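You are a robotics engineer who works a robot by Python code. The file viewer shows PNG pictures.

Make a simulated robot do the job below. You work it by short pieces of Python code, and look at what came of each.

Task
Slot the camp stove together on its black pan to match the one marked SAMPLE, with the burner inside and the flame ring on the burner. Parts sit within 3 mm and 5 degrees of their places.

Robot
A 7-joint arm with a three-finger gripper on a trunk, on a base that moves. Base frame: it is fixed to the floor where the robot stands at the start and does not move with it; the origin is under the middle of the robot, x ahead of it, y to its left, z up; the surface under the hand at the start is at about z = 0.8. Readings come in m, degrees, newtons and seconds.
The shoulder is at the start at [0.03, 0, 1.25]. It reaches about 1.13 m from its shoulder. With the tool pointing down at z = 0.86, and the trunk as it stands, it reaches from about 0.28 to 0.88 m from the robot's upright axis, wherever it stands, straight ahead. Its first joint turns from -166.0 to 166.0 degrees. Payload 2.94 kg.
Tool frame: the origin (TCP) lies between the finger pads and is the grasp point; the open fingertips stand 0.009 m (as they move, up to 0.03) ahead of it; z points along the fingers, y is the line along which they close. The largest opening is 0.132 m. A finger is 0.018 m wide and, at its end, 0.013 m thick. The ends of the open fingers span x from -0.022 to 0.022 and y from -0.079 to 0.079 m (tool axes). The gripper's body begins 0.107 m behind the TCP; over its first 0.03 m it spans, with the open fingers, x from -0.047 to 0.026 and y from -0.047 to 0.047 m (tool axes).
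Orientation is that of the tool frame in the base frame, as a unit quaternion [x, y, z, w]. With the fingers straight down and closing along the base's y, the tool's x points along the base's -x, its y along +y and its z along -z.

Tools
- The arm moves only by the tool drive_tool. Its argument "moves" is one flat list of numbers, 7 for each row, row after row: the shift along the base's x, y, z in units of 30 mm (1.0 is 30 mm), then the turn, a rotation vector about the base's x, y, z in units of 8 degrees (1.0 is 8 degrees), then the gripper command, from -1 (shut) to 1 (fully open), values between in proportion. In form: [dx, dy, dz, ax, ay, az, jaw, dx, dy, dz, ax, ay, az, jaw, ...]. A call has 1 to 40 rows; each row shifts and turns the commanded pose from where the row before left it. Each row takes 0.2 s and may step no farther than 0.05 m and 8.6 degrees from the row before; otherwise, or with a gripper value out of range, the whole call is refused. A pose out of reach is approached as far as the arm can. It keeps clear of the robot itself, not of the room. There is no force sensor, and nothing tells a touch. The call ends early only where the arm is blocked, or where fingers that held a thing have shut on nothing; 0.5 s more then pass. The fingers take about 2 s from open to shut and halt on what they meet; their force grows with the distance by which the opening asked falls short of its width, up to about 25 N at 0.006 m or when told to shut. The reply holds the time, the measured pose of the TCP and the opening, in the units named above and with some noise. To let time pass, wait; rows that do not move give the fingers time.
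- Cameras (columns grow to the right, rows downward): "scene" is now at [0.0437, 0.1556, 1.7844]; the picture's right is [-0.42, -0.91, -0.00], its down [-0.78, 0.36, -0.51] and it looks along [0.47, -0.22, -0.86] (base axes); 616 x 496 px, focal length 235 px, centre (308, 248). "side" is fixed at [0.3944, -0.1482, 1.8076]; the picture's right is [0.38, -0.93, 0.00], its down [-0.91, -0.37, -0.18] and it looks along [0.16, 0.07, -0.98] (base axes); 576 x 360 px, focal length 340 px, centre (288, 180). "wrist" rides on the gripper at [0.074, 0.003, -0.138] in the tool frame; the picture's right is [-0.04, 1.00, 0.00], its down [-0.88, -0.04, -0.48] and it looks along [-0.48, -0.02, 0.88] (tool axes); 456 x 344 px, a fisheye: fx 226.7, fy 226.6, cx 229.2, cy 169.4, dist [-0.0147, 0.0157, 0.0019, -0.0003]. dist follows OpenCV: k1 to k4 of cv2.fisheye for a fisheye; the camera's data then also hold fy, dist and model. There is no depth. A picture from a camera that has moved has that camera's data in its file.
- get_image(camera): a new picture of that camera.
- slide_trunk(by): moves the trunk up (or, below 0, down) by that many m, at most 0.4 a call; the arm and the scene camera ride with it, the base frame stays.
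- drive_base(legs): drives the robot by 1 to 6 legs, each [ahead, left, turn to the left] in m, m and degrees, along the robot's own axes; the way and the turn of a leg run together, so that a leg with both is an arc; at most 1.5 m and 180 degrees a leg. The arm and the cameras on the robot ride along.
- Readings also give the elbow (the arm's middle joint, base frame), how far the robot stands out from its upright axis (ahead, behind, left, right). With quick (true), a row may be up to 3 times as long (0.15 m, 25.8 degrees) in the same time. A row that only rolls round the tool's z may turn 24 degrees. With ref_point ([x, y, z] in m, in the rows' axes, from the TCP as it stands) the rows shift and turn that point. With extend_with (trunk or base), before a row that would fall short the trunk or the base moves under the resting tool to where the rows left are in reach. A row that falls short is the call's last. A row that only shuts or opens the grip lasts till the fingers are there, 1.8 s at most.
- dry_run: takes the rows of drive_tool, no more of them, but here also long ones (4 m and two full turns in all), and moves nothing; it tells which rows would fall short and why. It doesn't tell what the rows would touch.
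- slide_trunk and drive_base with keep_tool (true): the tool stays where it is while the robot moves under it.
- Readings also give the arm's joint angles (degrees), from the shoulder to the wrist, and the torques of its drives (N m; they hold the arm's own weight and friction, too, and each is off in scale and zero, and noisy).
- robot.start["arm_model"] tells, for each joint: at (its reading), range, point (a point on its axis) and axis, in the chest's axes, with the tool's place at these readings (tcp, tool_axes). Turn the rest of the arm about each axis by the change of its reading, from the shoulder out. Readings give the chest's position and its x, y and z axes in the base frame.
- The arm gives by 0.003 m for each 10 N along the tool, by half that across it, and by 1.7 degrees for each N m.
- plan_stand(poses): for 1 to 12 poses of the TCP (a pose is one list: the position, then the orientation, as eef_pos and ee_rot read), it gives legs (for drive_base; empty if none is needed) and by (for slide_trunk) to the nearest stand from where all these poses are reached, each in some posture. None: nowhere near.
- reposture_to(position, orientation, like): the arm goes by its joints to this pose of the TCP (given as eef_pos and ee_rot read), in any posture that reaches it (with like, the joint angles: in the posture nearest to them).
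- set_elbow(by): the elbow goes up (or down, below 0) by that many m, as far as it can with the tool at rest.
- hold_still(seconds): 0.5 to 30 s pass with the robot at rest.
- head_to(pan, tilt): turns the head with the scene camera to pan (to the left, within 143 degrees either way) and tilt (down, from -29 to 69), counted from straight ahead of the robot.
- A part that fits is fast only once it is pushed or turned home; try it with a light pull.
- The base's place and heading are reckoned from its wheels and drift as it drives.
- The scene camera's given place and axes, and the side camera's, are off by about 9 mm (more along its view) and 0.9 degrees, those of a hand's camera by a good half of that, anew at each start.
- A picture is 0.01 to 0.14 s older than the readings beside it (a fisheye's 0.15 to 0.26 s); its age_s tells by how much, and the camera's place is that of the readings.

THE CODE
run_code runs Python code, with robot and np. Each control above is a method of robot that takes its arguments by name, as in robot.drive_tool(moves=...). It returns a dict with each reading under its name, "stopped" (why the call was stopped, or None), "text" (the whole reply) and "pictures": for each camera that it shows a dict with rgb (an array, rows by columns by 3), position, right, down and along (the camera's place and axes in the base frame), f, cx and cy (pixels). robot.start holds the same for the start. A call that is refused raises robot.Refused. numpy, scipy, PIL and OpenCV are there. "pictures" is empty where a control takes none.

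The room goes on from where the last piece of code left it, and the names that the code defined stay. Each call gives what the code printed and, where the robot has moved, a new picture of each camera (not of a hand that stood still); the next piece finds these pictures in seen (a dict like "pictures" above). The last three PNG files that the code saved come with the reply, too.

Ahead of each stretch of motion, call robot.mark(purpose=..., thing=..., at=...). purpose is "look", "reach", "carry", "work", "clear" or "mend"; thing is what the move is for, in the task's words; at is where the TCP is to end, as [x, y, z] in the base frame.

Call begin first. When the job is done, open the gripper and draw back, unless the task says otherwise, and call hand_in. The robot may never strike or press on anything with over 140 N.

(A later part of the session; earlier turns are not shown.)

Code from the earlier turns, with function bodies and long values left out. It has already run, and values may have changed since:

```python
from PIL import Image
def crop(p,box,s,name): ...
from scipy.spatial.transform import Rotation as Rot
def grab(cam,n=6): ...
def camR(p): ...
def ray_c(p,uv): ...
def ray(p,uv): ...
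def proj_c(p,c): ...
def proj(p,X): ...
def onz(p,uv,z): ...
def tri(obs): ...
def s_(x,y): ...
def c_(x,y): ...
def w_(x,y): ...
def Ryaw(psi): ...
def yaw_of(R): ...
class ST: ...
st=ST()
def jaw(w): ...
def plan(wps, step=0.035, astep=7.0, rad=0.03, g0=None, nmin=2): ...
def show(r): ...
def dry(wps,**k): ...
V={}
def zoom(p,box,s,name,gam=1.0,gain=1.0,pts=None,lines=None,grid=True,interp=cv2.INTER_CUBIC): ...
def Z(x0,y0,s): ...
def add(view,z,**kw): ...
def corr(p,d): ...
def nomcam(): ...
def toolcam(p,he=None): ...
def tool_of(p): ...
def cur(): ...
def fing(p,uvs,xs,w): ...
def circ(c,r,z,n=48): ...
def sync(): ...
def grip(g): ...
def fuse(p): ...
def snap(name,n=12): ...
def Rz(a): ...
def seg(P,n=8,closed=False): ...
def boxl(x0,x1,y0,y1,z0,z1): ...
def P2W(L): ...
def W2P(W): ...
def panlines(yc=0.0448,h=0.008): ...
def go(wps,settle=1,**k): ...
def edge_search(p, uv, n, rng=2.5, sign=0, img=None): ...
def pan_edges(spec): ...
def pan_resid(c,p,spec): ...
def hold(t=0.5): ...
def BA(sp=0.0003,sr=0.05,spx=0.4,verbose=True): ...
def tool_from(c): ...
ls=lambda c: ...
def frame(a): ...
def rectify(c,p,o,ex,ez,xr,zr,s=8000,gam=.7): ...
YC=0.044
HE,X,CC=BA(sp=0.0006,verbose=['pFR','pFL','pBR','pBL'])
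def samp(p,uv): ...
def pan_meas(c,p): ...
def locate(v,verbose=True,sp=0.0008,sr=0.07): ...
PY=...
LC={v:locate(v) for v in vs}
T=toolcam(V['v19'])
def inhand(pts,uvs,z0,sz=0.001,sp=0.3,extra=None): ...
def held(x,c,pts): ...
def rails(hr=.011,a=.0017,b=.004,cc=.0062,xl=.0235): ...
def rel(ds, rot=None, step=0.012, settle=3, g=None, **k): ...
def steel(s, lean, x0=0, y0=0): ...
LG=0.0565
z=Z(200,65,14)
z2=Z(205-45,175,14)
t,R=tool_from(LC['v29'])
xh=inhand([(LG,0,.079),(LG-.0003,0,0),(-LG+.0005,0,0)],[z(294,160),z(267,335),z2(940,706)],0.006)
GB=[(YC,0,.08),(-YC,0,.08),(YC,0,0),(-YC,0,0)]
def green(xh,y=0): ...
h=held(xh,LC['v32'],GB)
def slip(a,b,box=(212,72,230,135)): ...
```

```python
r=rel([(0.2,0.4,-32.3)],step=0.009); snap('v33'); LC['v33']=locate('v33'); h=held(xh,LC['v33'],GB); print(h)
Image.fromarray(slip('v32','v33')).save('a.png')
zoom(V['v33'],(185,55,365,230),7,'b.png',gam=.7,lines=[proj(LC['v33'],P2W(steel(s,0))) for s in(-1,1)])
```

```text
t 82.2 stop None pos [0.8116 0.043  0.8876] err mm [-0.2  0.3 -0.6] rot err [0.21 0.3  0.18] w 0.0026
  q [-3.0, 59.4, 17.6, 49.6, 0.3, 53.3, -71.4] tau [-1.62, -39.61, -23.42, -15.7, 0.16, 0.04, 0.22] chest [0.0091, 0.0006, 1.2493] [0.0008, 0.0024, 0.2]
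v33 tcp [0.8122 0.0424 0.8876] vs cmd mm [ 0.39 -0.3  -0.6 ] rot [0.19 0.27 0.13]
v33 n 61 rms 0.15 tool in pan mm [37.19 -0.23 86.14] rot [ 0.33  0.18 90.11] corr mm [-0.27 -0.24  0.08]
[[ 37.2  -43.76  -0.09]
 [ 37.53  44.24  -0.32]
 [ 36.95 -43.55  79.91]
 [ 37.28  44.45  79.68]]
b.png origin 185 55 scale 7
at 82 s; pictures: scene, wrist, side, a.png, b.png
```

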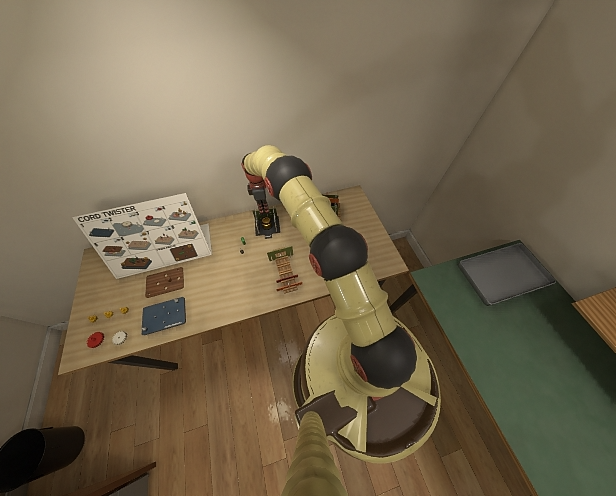

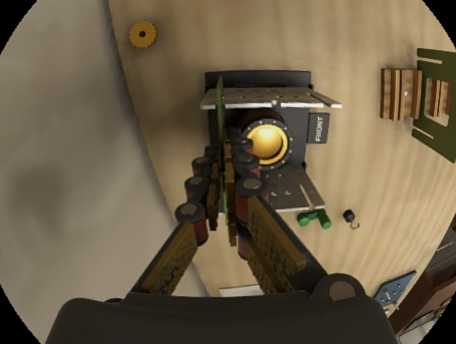

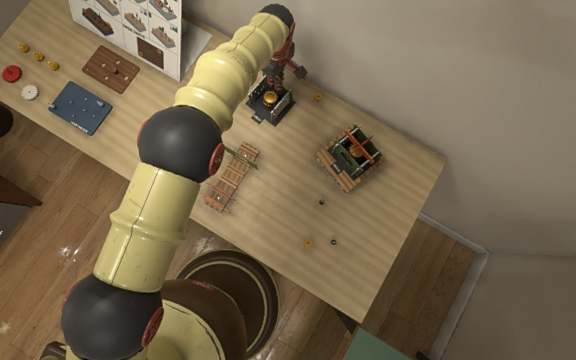

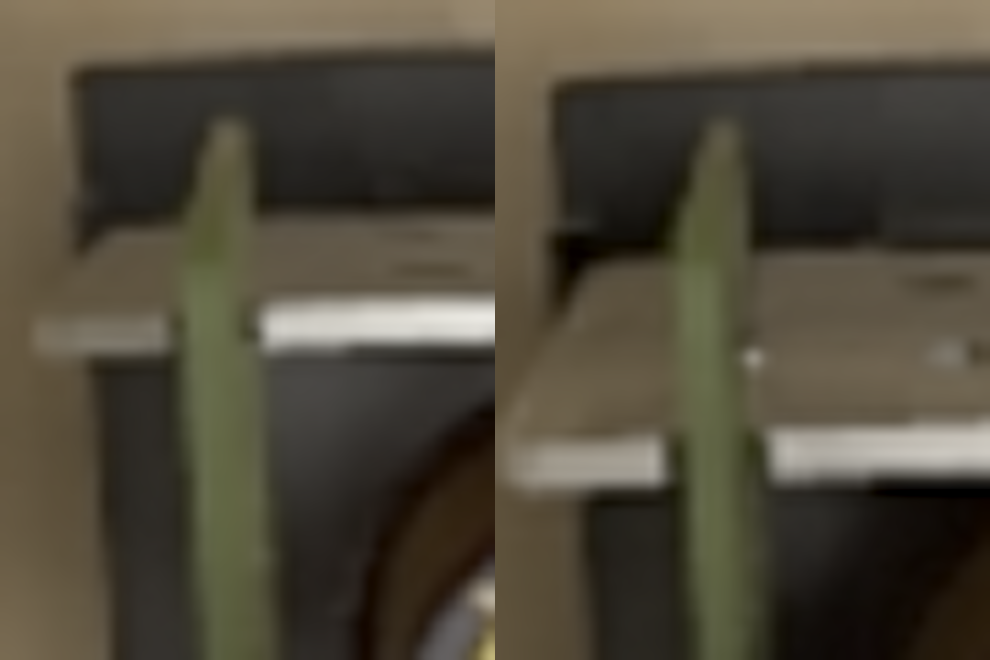

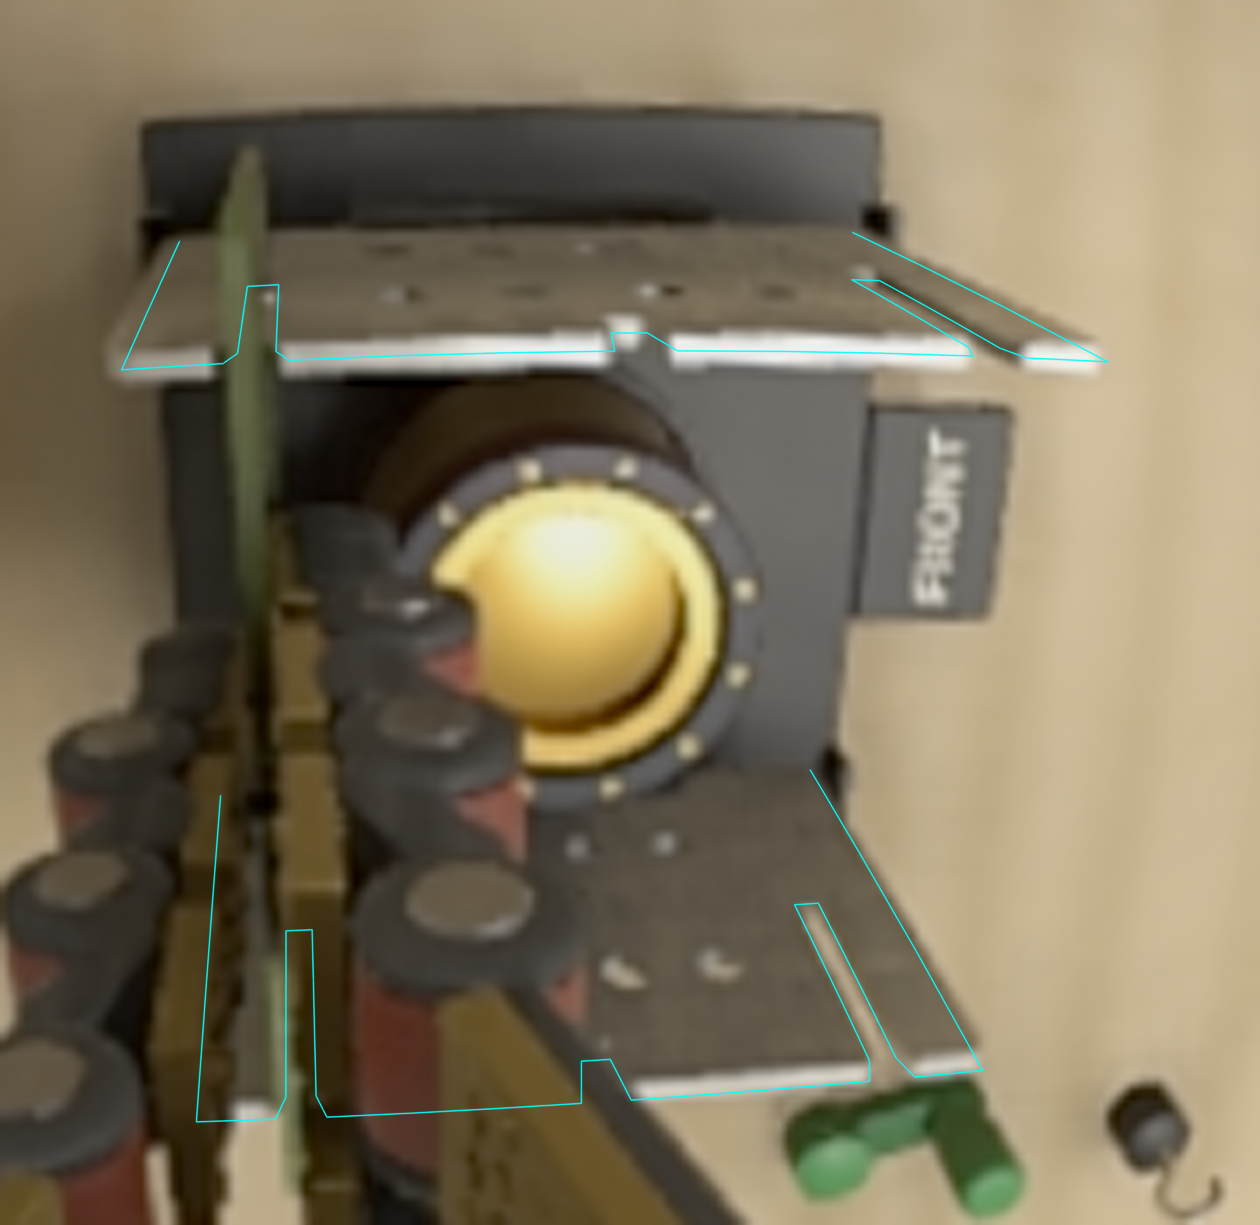

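```python
robot.mark(purpose='clear',thing='green back plate',at=[st.p[0],st.p[1],0.94])
rel([(-0.6,0,0.3)],g=jaw(0.020),settle=2,nmin=2); snap('v34'); LC['v34']=locate('v34')
m=(X['g1L']+X['g1R'])/2+[0.0002,0.0,0.0072]
robot.mark(purpose='reach',thing='green front plate',at=list(m))
p=st.p.copy()
go([((p[0],p[1],0.965),None,None),((m[0],m[1],0.965),Ryaw(81.6),None),(m,None,jaw(0.018))],rad=0.028,settle=3); snap('v35'); LC['v35']=locate('v35')
zoom(V['v35'],(170,50,300,250),6,'a.png',gam=.7,pts=proj(T,[(LG,0,.006),(-LG,0,.006),(LG,0,.086),(0,0,.006)]))
def greenP(s): return seg([(s*.036,-LG,0),(s*.036,-LG,.08),(s*.036,-.003,.08),(s*.036,-.0018,.072),(s*.036,.0018,.072),(s*.036,.003,.08),(s*.036,LG,.08),(s*.036,LG,0)],closed=True)
zoom(V['v35'],(0,90,130,240),8,'b.png',gam=.7,lines=[proj(LC['v35'],P2W(l)) for l in(steel(1,0),steel(-1,0),greenP(1))])
```

```text
t 84.4 stop None pos [0.8104 0.0426 0.8857] err mm [-0.8 -0.3 -2.8] rot err [0.04 0.32 0.11] w 0.02
  q [-3.0, 59.3, 17.6, 49.7, 0.2, 53.3, -71.2] tau [-2.45, -40.63, -22.73, -16.04, 0.13, 0.14, 0.13] chest [0.0093, 0.0006, 1.2493] [0.0008, 0.0024, 0.2]
v34 tcp [0.8107 0.0425 0.8858] vs cmd mm [-0.48 -0.42 -2.7 ] rot [0.15 0.45 0.06]
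v34 n 61 rms 0.15 tool in pan mm [35.67 -0.6  84.38] rot [ 0.4   0.36 90.06] corr mm [-0.38 -0.27  0.12]
t 87.9 stop None pos [0.5698 0.0576 0.8905] err mm [-0.4 -0.6 -1.9] rot err [0.17 0.15 0.05] w 0.0168
  q [-6.0, 25.8, 38.0, 89.8, 0.5, 26.4, -76.2] tau [-2.34, -27.36, -18.44, -11.13, 0.08, 0.23, 0.26] chest [0.0046, 0.0015, 1.2507] [0.0008, 0.0024, 0.2]
v35 tcp [0.57   0.0575 0.8905] vs cmd mm [-0.17 -0.67 -1.93] rot [0.17 0.24 0.06]
v35 n 80 rms 0.17 tool in pan mm [-200.68  -52.55   89.1 ] rot [ 0.32  0.14 97.62] corr mm [-1.15 -0.43  0.12]
a.png origin 170 50 scale 6
b.png origin 0 90 scale 8
at 88 s; pictures: scene, wrist, side, a.png, b.png
```

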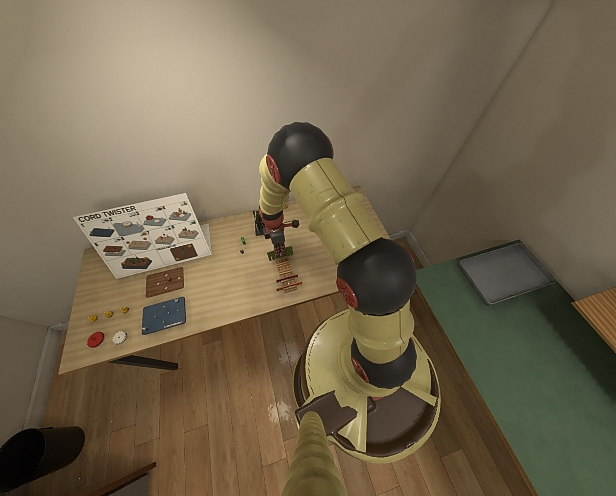

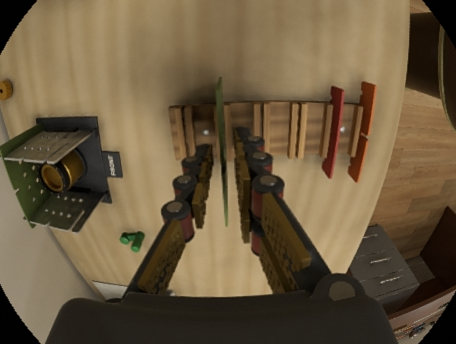

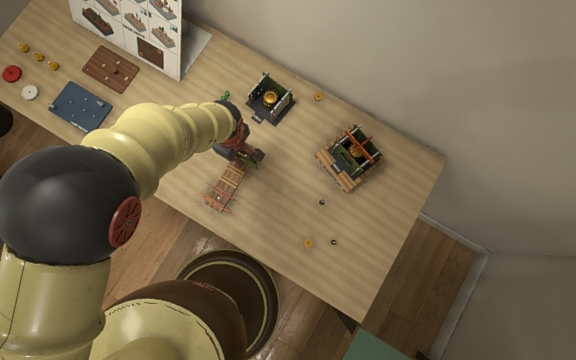

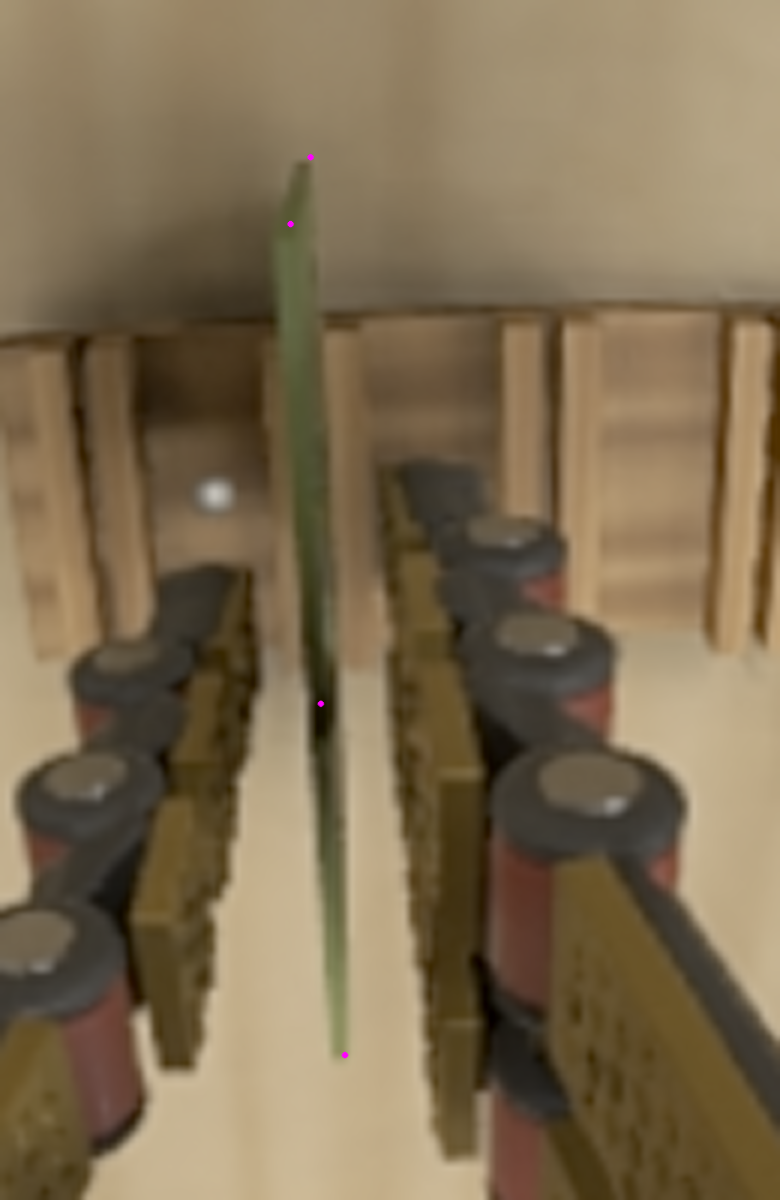

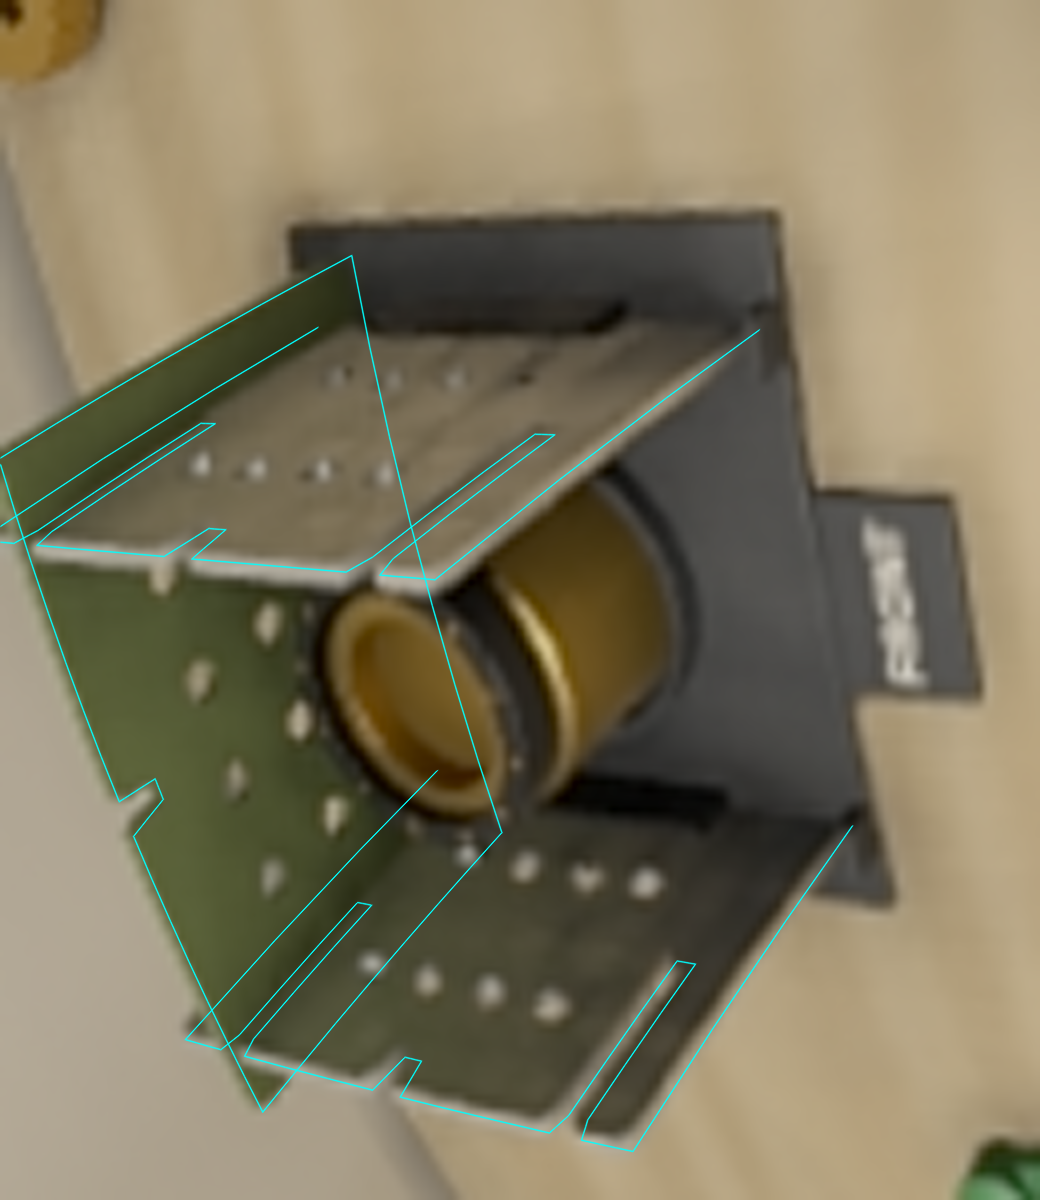

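```python
grip(-1); snap('v36'); LC['v36']=locate('v36')
Image.fromarray(np.hstack([zoom(V['v36'],b,14,None,gam=.7) for b in((200,65,245,125),(205,175,250,235))])).save('a.png')
tg=P2W([-0.036+0.0005,-0.0005,0])[0]
robot.mark(purpose='carry',thing='green front plate',at=[tg[0],tg[1],0.887])
p=st.p.copy()
wp=[((p[0],p[1],0.93),None,None),((p[0]+.06,p[1],0.995),Ryaw(79),None),((tg[0],tg[1],0.995),Ryaw(PY+90),None),((tg[0],tg[1],0.974),None,None)]
go(wp,rad=0.025,settle=3); snap('v37',20); LC['v37']=locate('v37')
zoom(V['v37'],(120,50,270,180),9,'b.png',gam=.7,lines=[proj(LC['v37'],P2W(steel(s,0))) for s in(-1,1)])
Image.fromarray(np.hstack([zoom(V['v37'],b,14,None,gam=.7) for b in((200,65,245,125),(205,175,250,235))])).save('c.png')
```

```text
t 89.1 stop None pos [0.5688 0.0581 0.8901] err mm [-1.4 -0.1 -2.3] rot err [0.02 0.32 0.05] w 0.0026
  q [-6.0, 25.8, 37.9, 89.7, 0.4, 26.5, -76.1] tau [-2.06, -28.15, -18.34, -11.22, 0.13, 0.2, 0.29] chest [0.0047, 0.0015, 1.2507] [0.0008, 0.0024, 0.2]
v36 tcp [0.5701 0.0575 0.89  ] vs cmd mm [-0.09 -0.66 -2.44] rot [0.04 0.3  0.03]
v36 n 79 rms 0.18 tool in pan mm [-199.76  -52.03   88.69] rot [ 0.23  0.26 97.6 ] corr mm [-0.31  0.05  0.23]
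t 91.8 stop None pos [0.7401 0.0618 0.9722] err mm [-1.8 -0.2 -1.8] rot err [0.   0.   0.27] w 0.0026
  q [-5.0, 40.3, 23.8, 66.2, 0.1, 49.5, -69.4] tau [-1.7, -35.71, -22.44, -15.31, 0.16, 0.3, 0.31] chest [0.008, 0.0004, 1.2489] [0.0008, 0.0024, 0.2]
v37 tcp [0.7403 0.0613 0.9721] vs cmd mm [-1.58 -0.7  -1.94] rot [-0.05  0.07  0.26]
v37 n 40 rms 0.21 tool in pan mm [-37.67  -0.81 170.66] rot [ 0.03  0.09 90.25] corr mm [-0.85  0.8   0.14]
b.png origin 120 50 scale 9
at 92 s; pictures: scene, wrist, side, a.png, b.png, c.png
```

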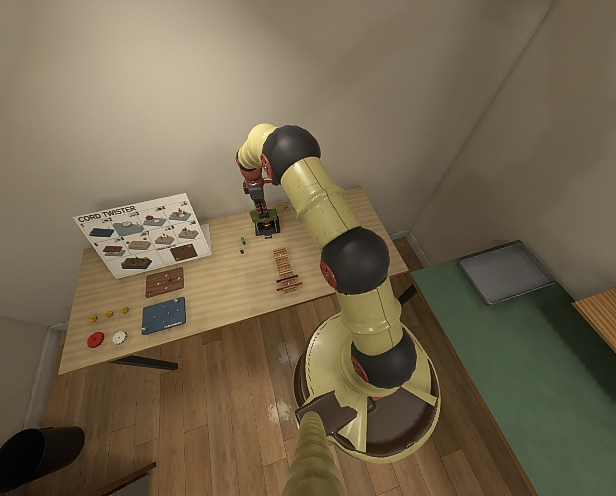

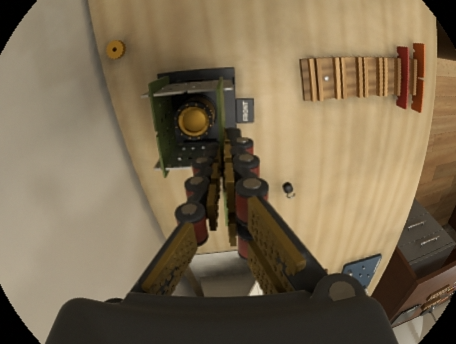

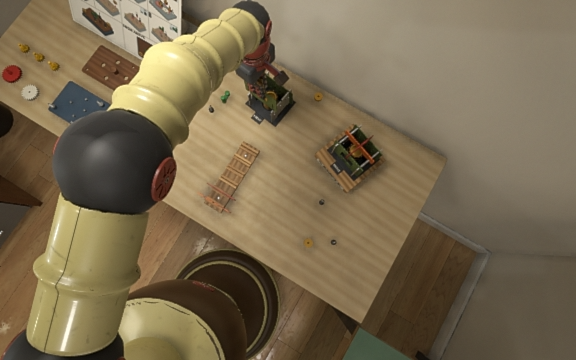

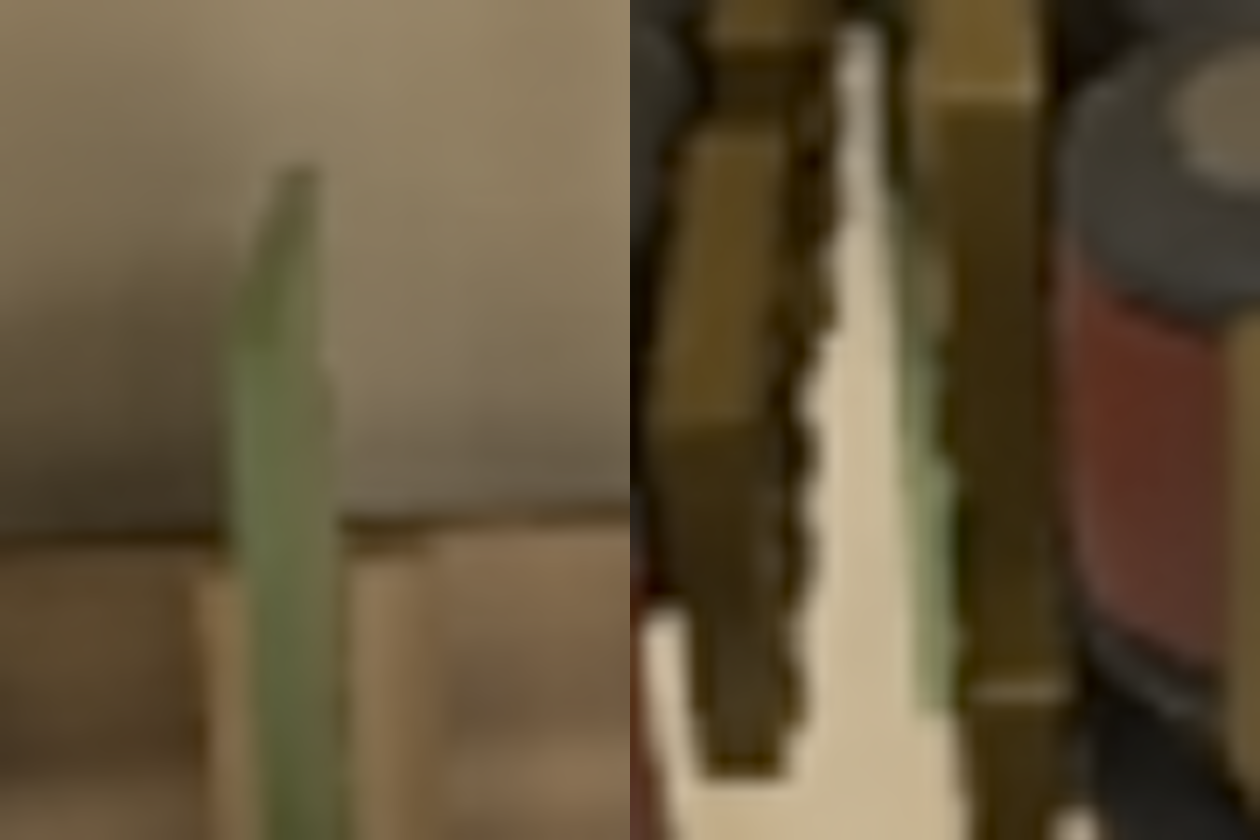

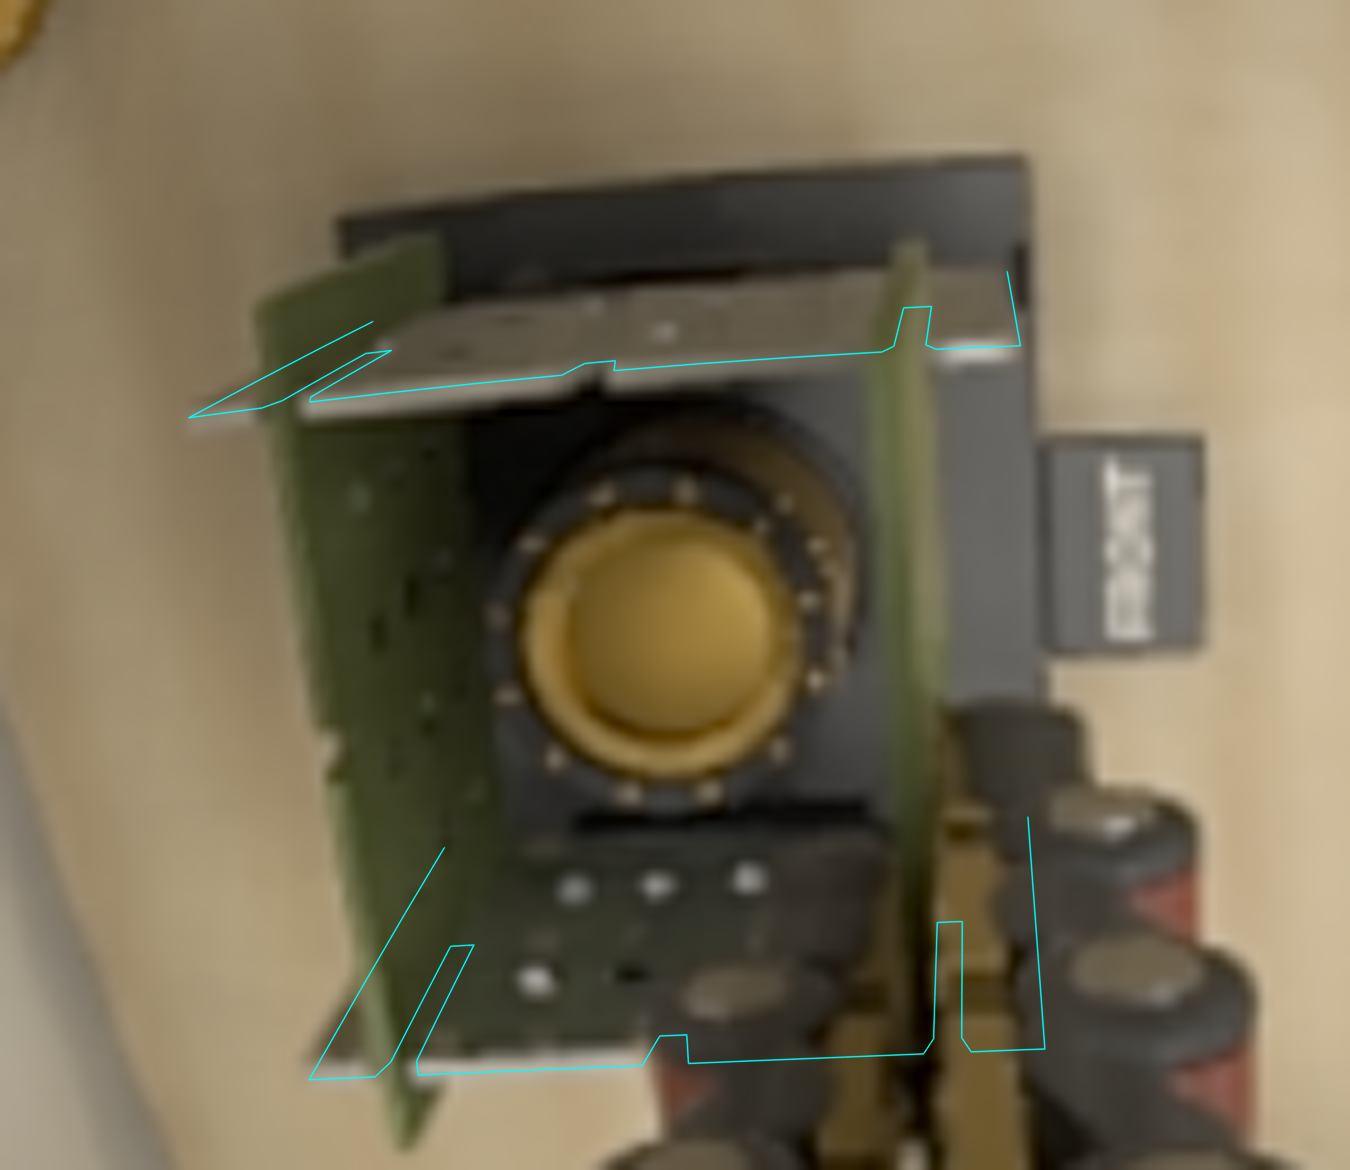

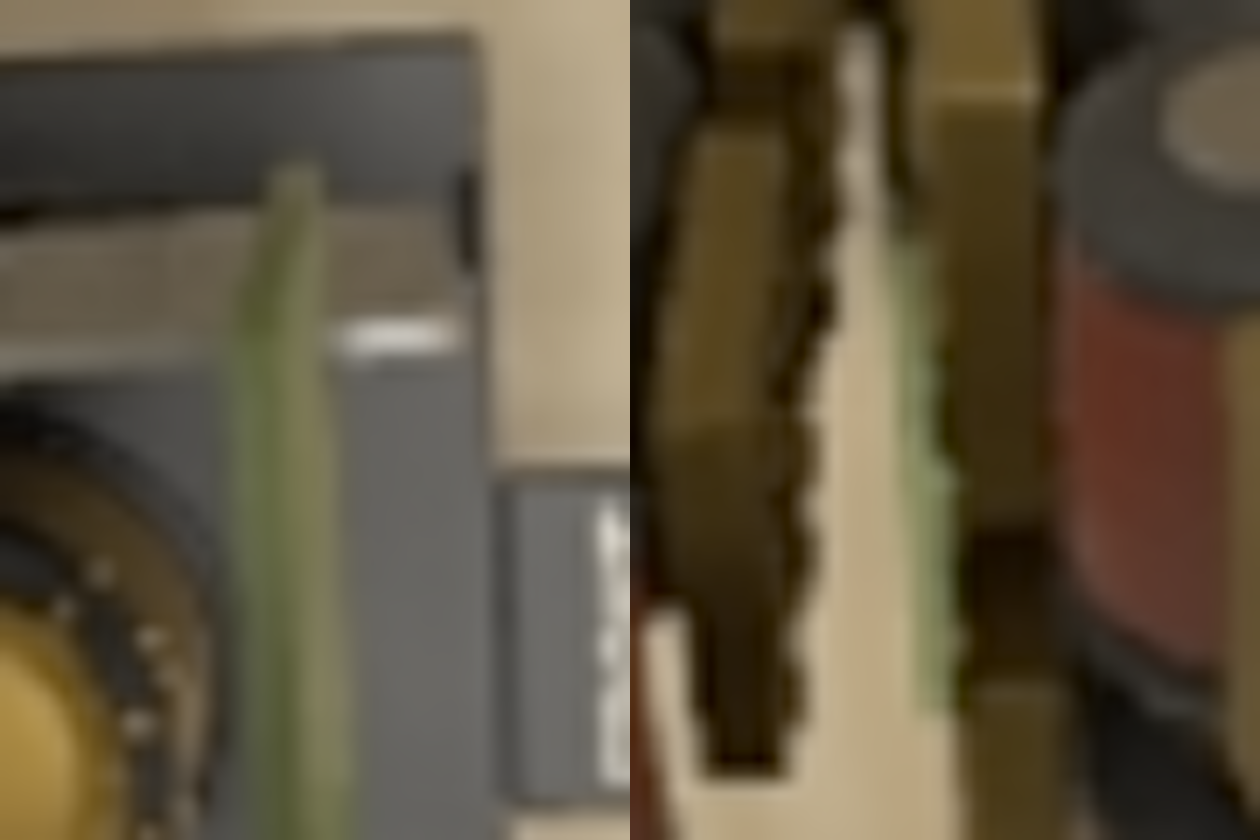

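```python
z=Z(200,65,14); z2=Z(205-45,175,14)
t,R=tool_from(LC['v36']); print([np.round(R.T@(X[k]-t)*1e3,2) for k in('g1R','g1L')],np.degrees(R[2,:2]))
xh=inhand([(LG,0,.079),(LG-.0003,0,0),(-LG+.0005,0,0)],[z(298,162),z(264,345),z2(940,714)],0.005)
print(held(xh,LC['v37'],GB))
```

```text
[array([55.98, -0.01,  5.04]), array([-57.08,  -0.24,   4.93])] [-0.002   0.3084]
in hand mm [-0.96 -0.03  5.73] deg [0.45 0.36 0.27] res px [0.0, 0.2, -0.0, -0.2, 0.0, 0.2]
[[-37.14 -44.41  85.24]
 [-37.12  43.59  84.63]
 [-37.67 -43.85 165.24]
 [-37.64  44.15 164.62]]
at 92 s; pictures: none, as the robot has not moved
```

```python
rel([(1.3,0.4,-3),(1.3,0.4,-15)],step=0.006); snap('v38'); LC['v38']=locate('v38'); print(held(xh,LC['v38'],GB))
zoom(V['v38'],(120,50,270,190),9,'b.png',gam=.7,lines=[proj(LC['v38'],P2W(steel(s,0))) for s in(-1,1)])
Image.fromarray(slip('v37','v38')).save('a.png')
```

```text
t 93.5 stop None pos [0.7423 0.0636 0.9576] err mm [-0.9  1.6 -1.4] rot err [0.   0.   0.27] w 0.0026
  q [-4.9, 41.7, 24.0, 65.5, 0.0, 48.7, -69.4] tau [-1.95, -35.71, -22.66, -15.12, 0.24, 0.22, 0.23] chest [0.0081, 0.0005, 1.2489] [0.0008, 0.0024, 0.2]
v38 tcp [0.7428 0.0626 0.9586] vs cmd mm [-0.41  0.59 -0.45] rot [0.   0.12 0.26]
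v38 n 38 rms 0.41 tool in pan mm [-34.69  -0.39 156.59] rot [ 0.05  0.13 90.23] corr mm [ 0.07 -0.75 -0.42]
[[-34.23 -44.01  71.18]
 [-34.18  43.99  70.54]
 [-34.7  -43.43 151.17]
 [-34.65  44.57 150.54]]
b.png origin 120 50 scale 9
at 94 s; pictures: scene, wrist, side, b.png, a.png
```

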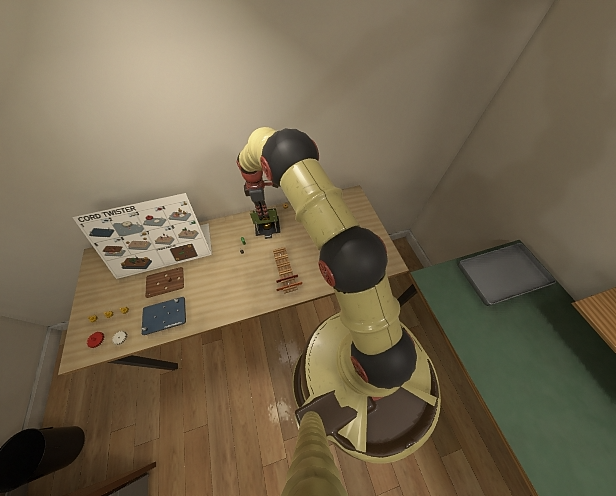

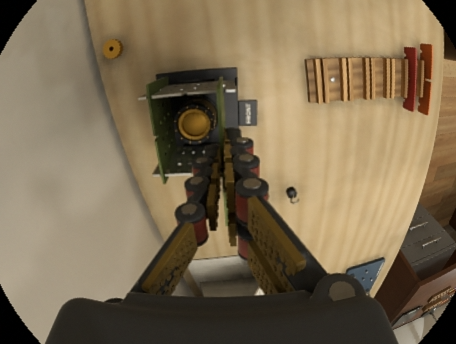

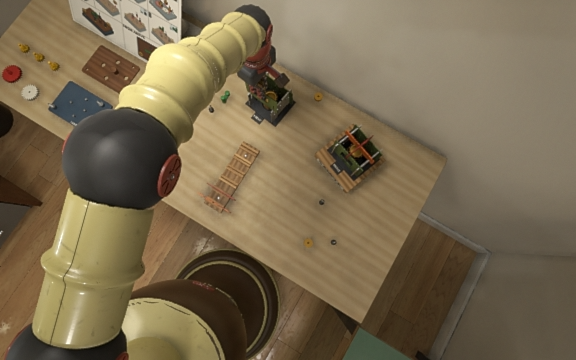

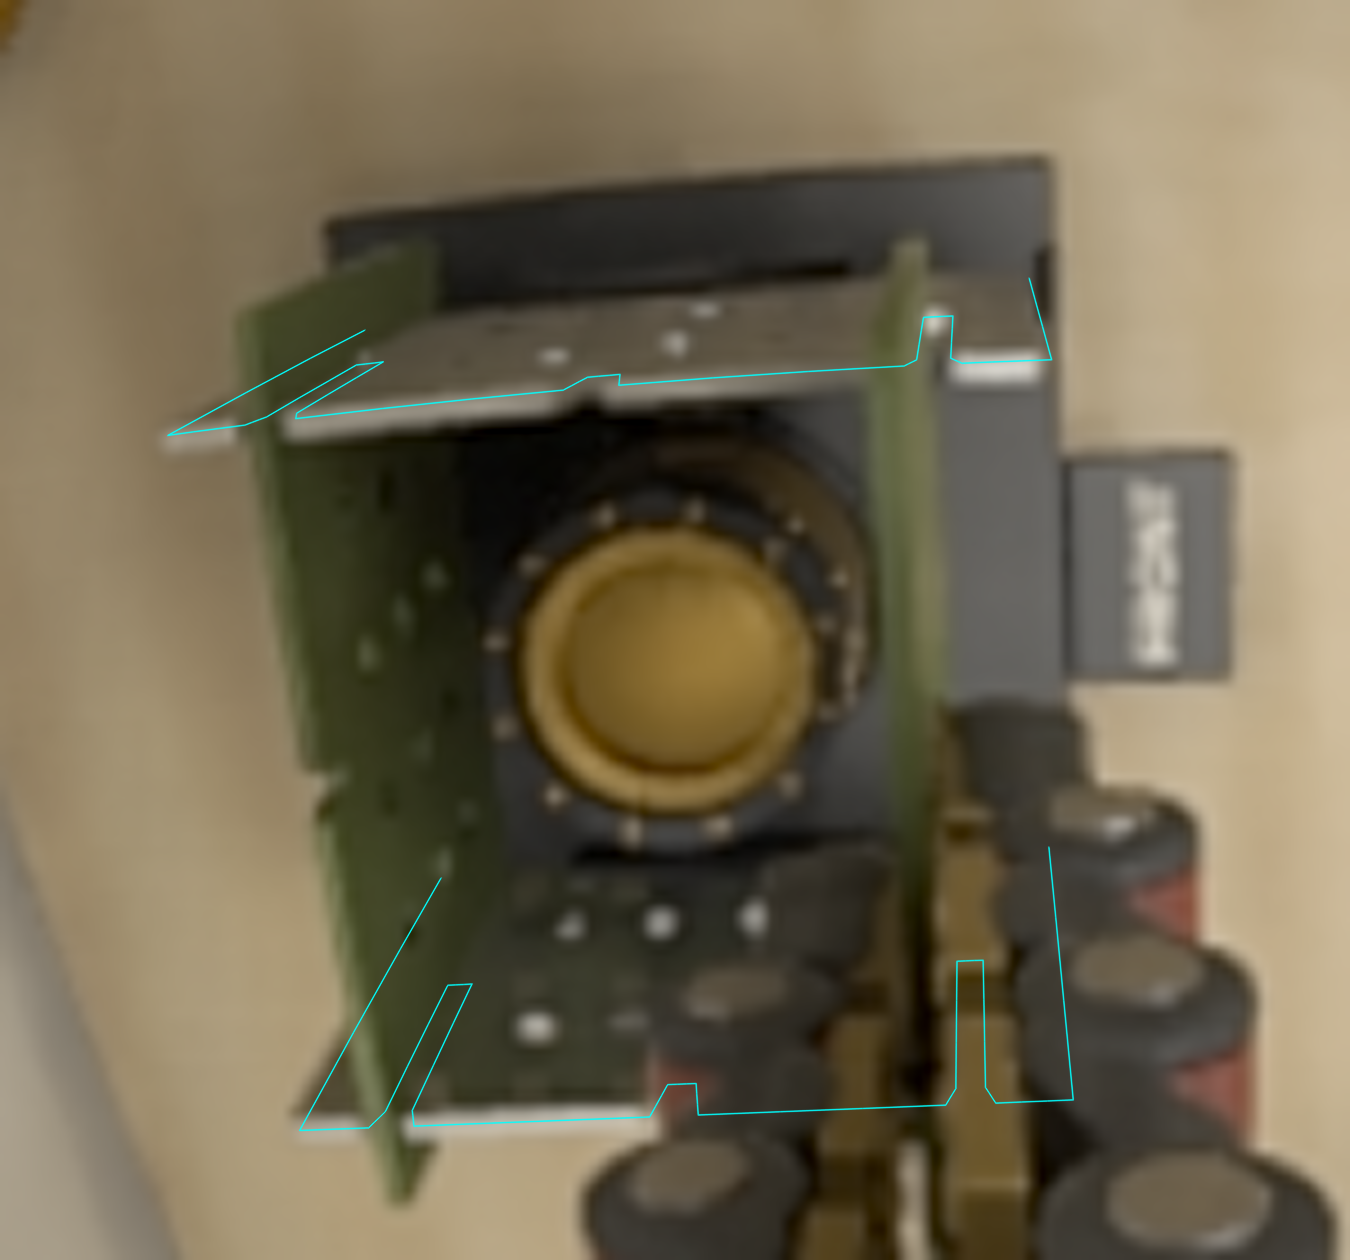

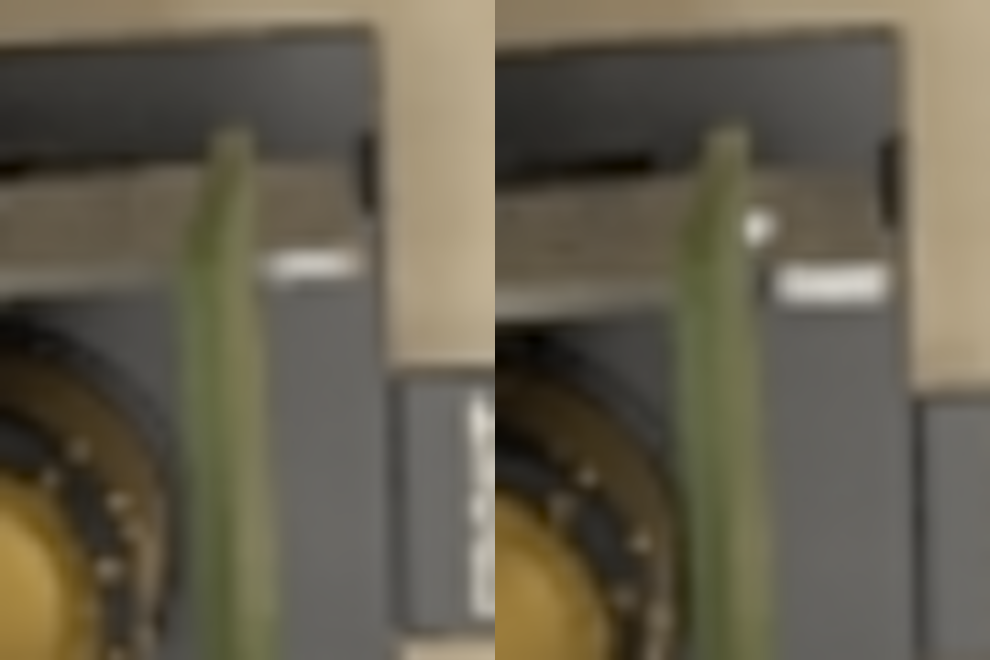

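```python
rel([(-1.2,0,-10),(-1.2,0,-28)],step=0.009); snap('v39'); LC['v39']=locate('v39'); print(held(xh,LC['v39'],GB))
zoom(V['v39'],(110,55,275,205),8,'b.png',gam=.7,lines=[proj(LC['v39'],P2W(steel(s,0))) for s in(-1,1)])
Image.fromarray(slip('v38','v39')).save('a.png')
```

```text
t 95.4 stop None pos [0.7411 0.063  0.9289] err mm [-1.   0.6 -2.1] rot err [0.   0.   0.27] w 0.0026
  q [-5.0, 43.7, 24.8, 64.8, 0.0, 46.5, -69.4] tau [-2.02, -35.35, -23.03, -14.96, 0.11, 0.23, 0.27] chest [0.0081, 0.0005, 1.2489] [0.0008, 0.0024, 0.2]
v39 tcp [0.7415 0.0633 0.9293] vs cmd mm [-0.57  0.92 -1.68] rot [0.01 0.09 0.24]
v39 n 30 rms 0.18 tool in pan mm [-36.19  -0.24 127.6 ] rot [ 0.04  0.1  90.24] corr mm [ 0.01 -0.87 -0.18]
[[-35.69 -43.84  42.18]
 [-35.64  44.16  41.57]
 [-36.2  -43.28 122.18]
 [-36.15  44.72 121.56]]
b.png origin 110 55 scale 8
at 95 s; pictures: scene, wrist, side, b.png, a.png
```

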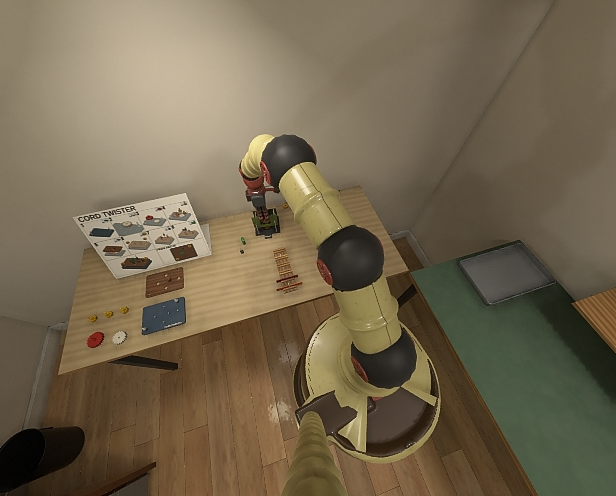

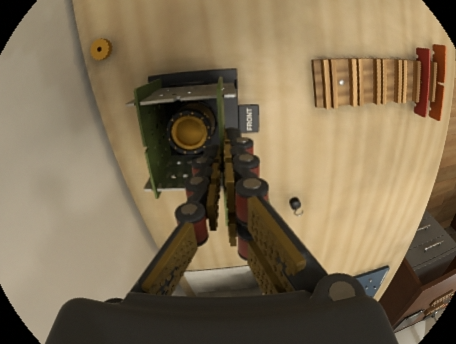

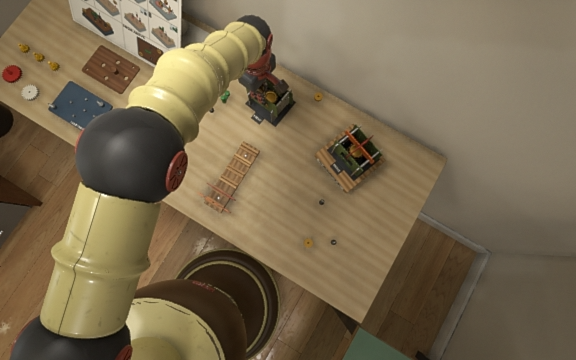

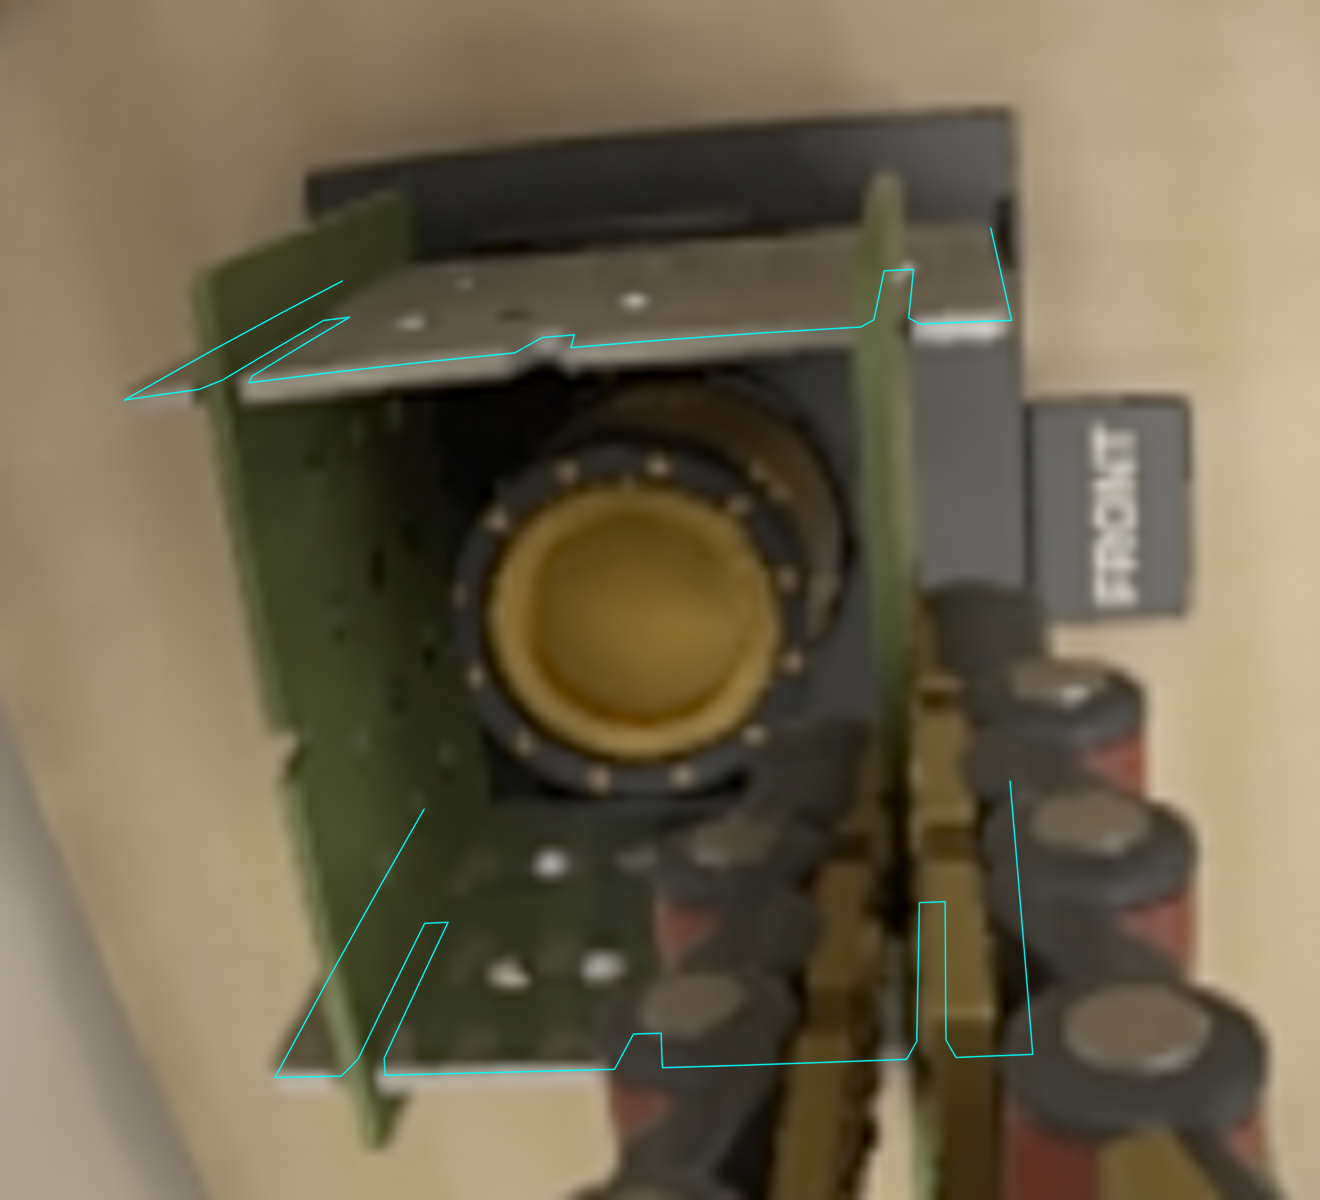

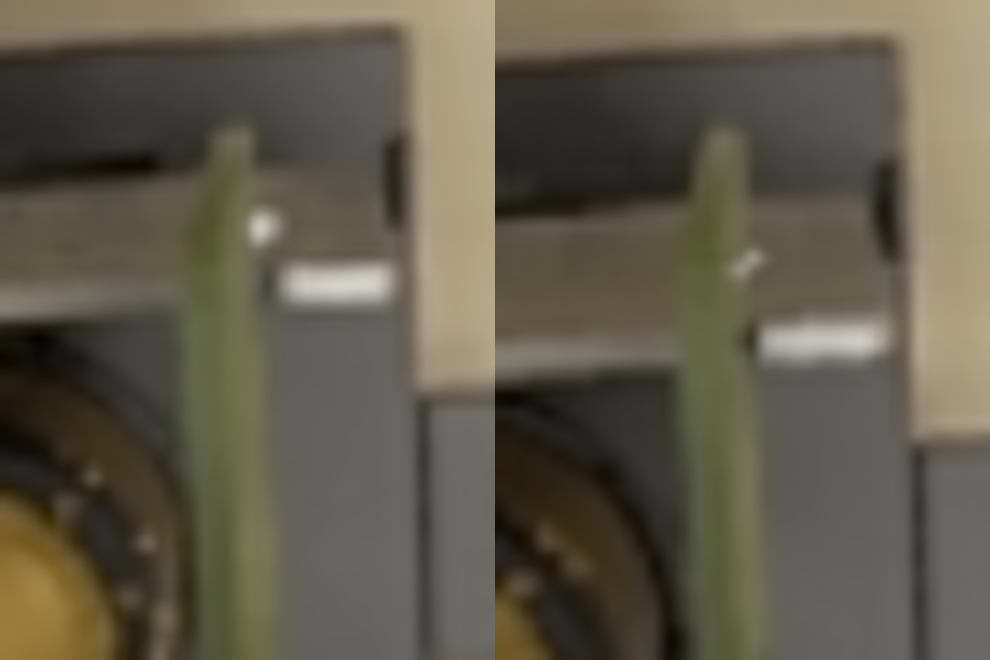

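```python
rel([(0,0,-43.6)],step=0.008); snap('v40'); LC['v40']=locate('v40'); print(held(xh,LC['v40'],GB))
zoom(V['v40'],(85,55,285,235),7,'b.png',gam=.7,lines=[proj(LC['v40'],P2W(steel(s,0))) for s in(-1,1)])
Image.fromarray(slip('v39','v40')).save('a.png')
ims=[]
for a,v,sg in(('or','v40',-1),('rd','v40',-1),('or','v36',-1),('rd','v36',-1)):
    m,R=frame(a); ims.append(rectify(LC[v],V[v],m+sg*R[:,1]*.0013,R[:,0],R[:,2],(-.065,.065),(-.035,.01),s=5000))
Image.fromarray(np.vstack([np.hstack(ims[:2]),np.hstack(ims[2:])])).save('c.png')
```

```text
t 97.7 stop None pos [0.7403 0.0623 0.8858] err mm [-1.8 -0.1 -1.6] rot err [0.   0.   0.27] w 0.0026
  q [-5.0, 47.3, 25.6, 63.1, 0.0, 43.8, -69.3] tau [-3.18, -36.05, -21.36, -13.42, 0.41, 0.31, 0.18] chest [0.008, 0.0003, 1.2489] [0.0008, 0.0024, 0.2]
v40 tcp [0.7409 0.0617 0.8862] vs cmd mm [-1.2  -0.67 -1.22] rot [-0.03  0.09  0.22]
v40 n 33 rms 0.17 tool in pan mm [-36.1   -0.85  84.85] rot [ 0.02  0.1  90.21] corr mm [0.27 0.22 0.21]
[[-35.59 -44.46  -0.57]
 [-35.5   43.54  -1.19]
 [-36.12 -43.89  79.43]
 [-36.03  44.11  78.8 ]]
b.png origin 85 55 scale 7
at 98 s; pictures: scene, wrist, side, b.png, a.png, c.png
```

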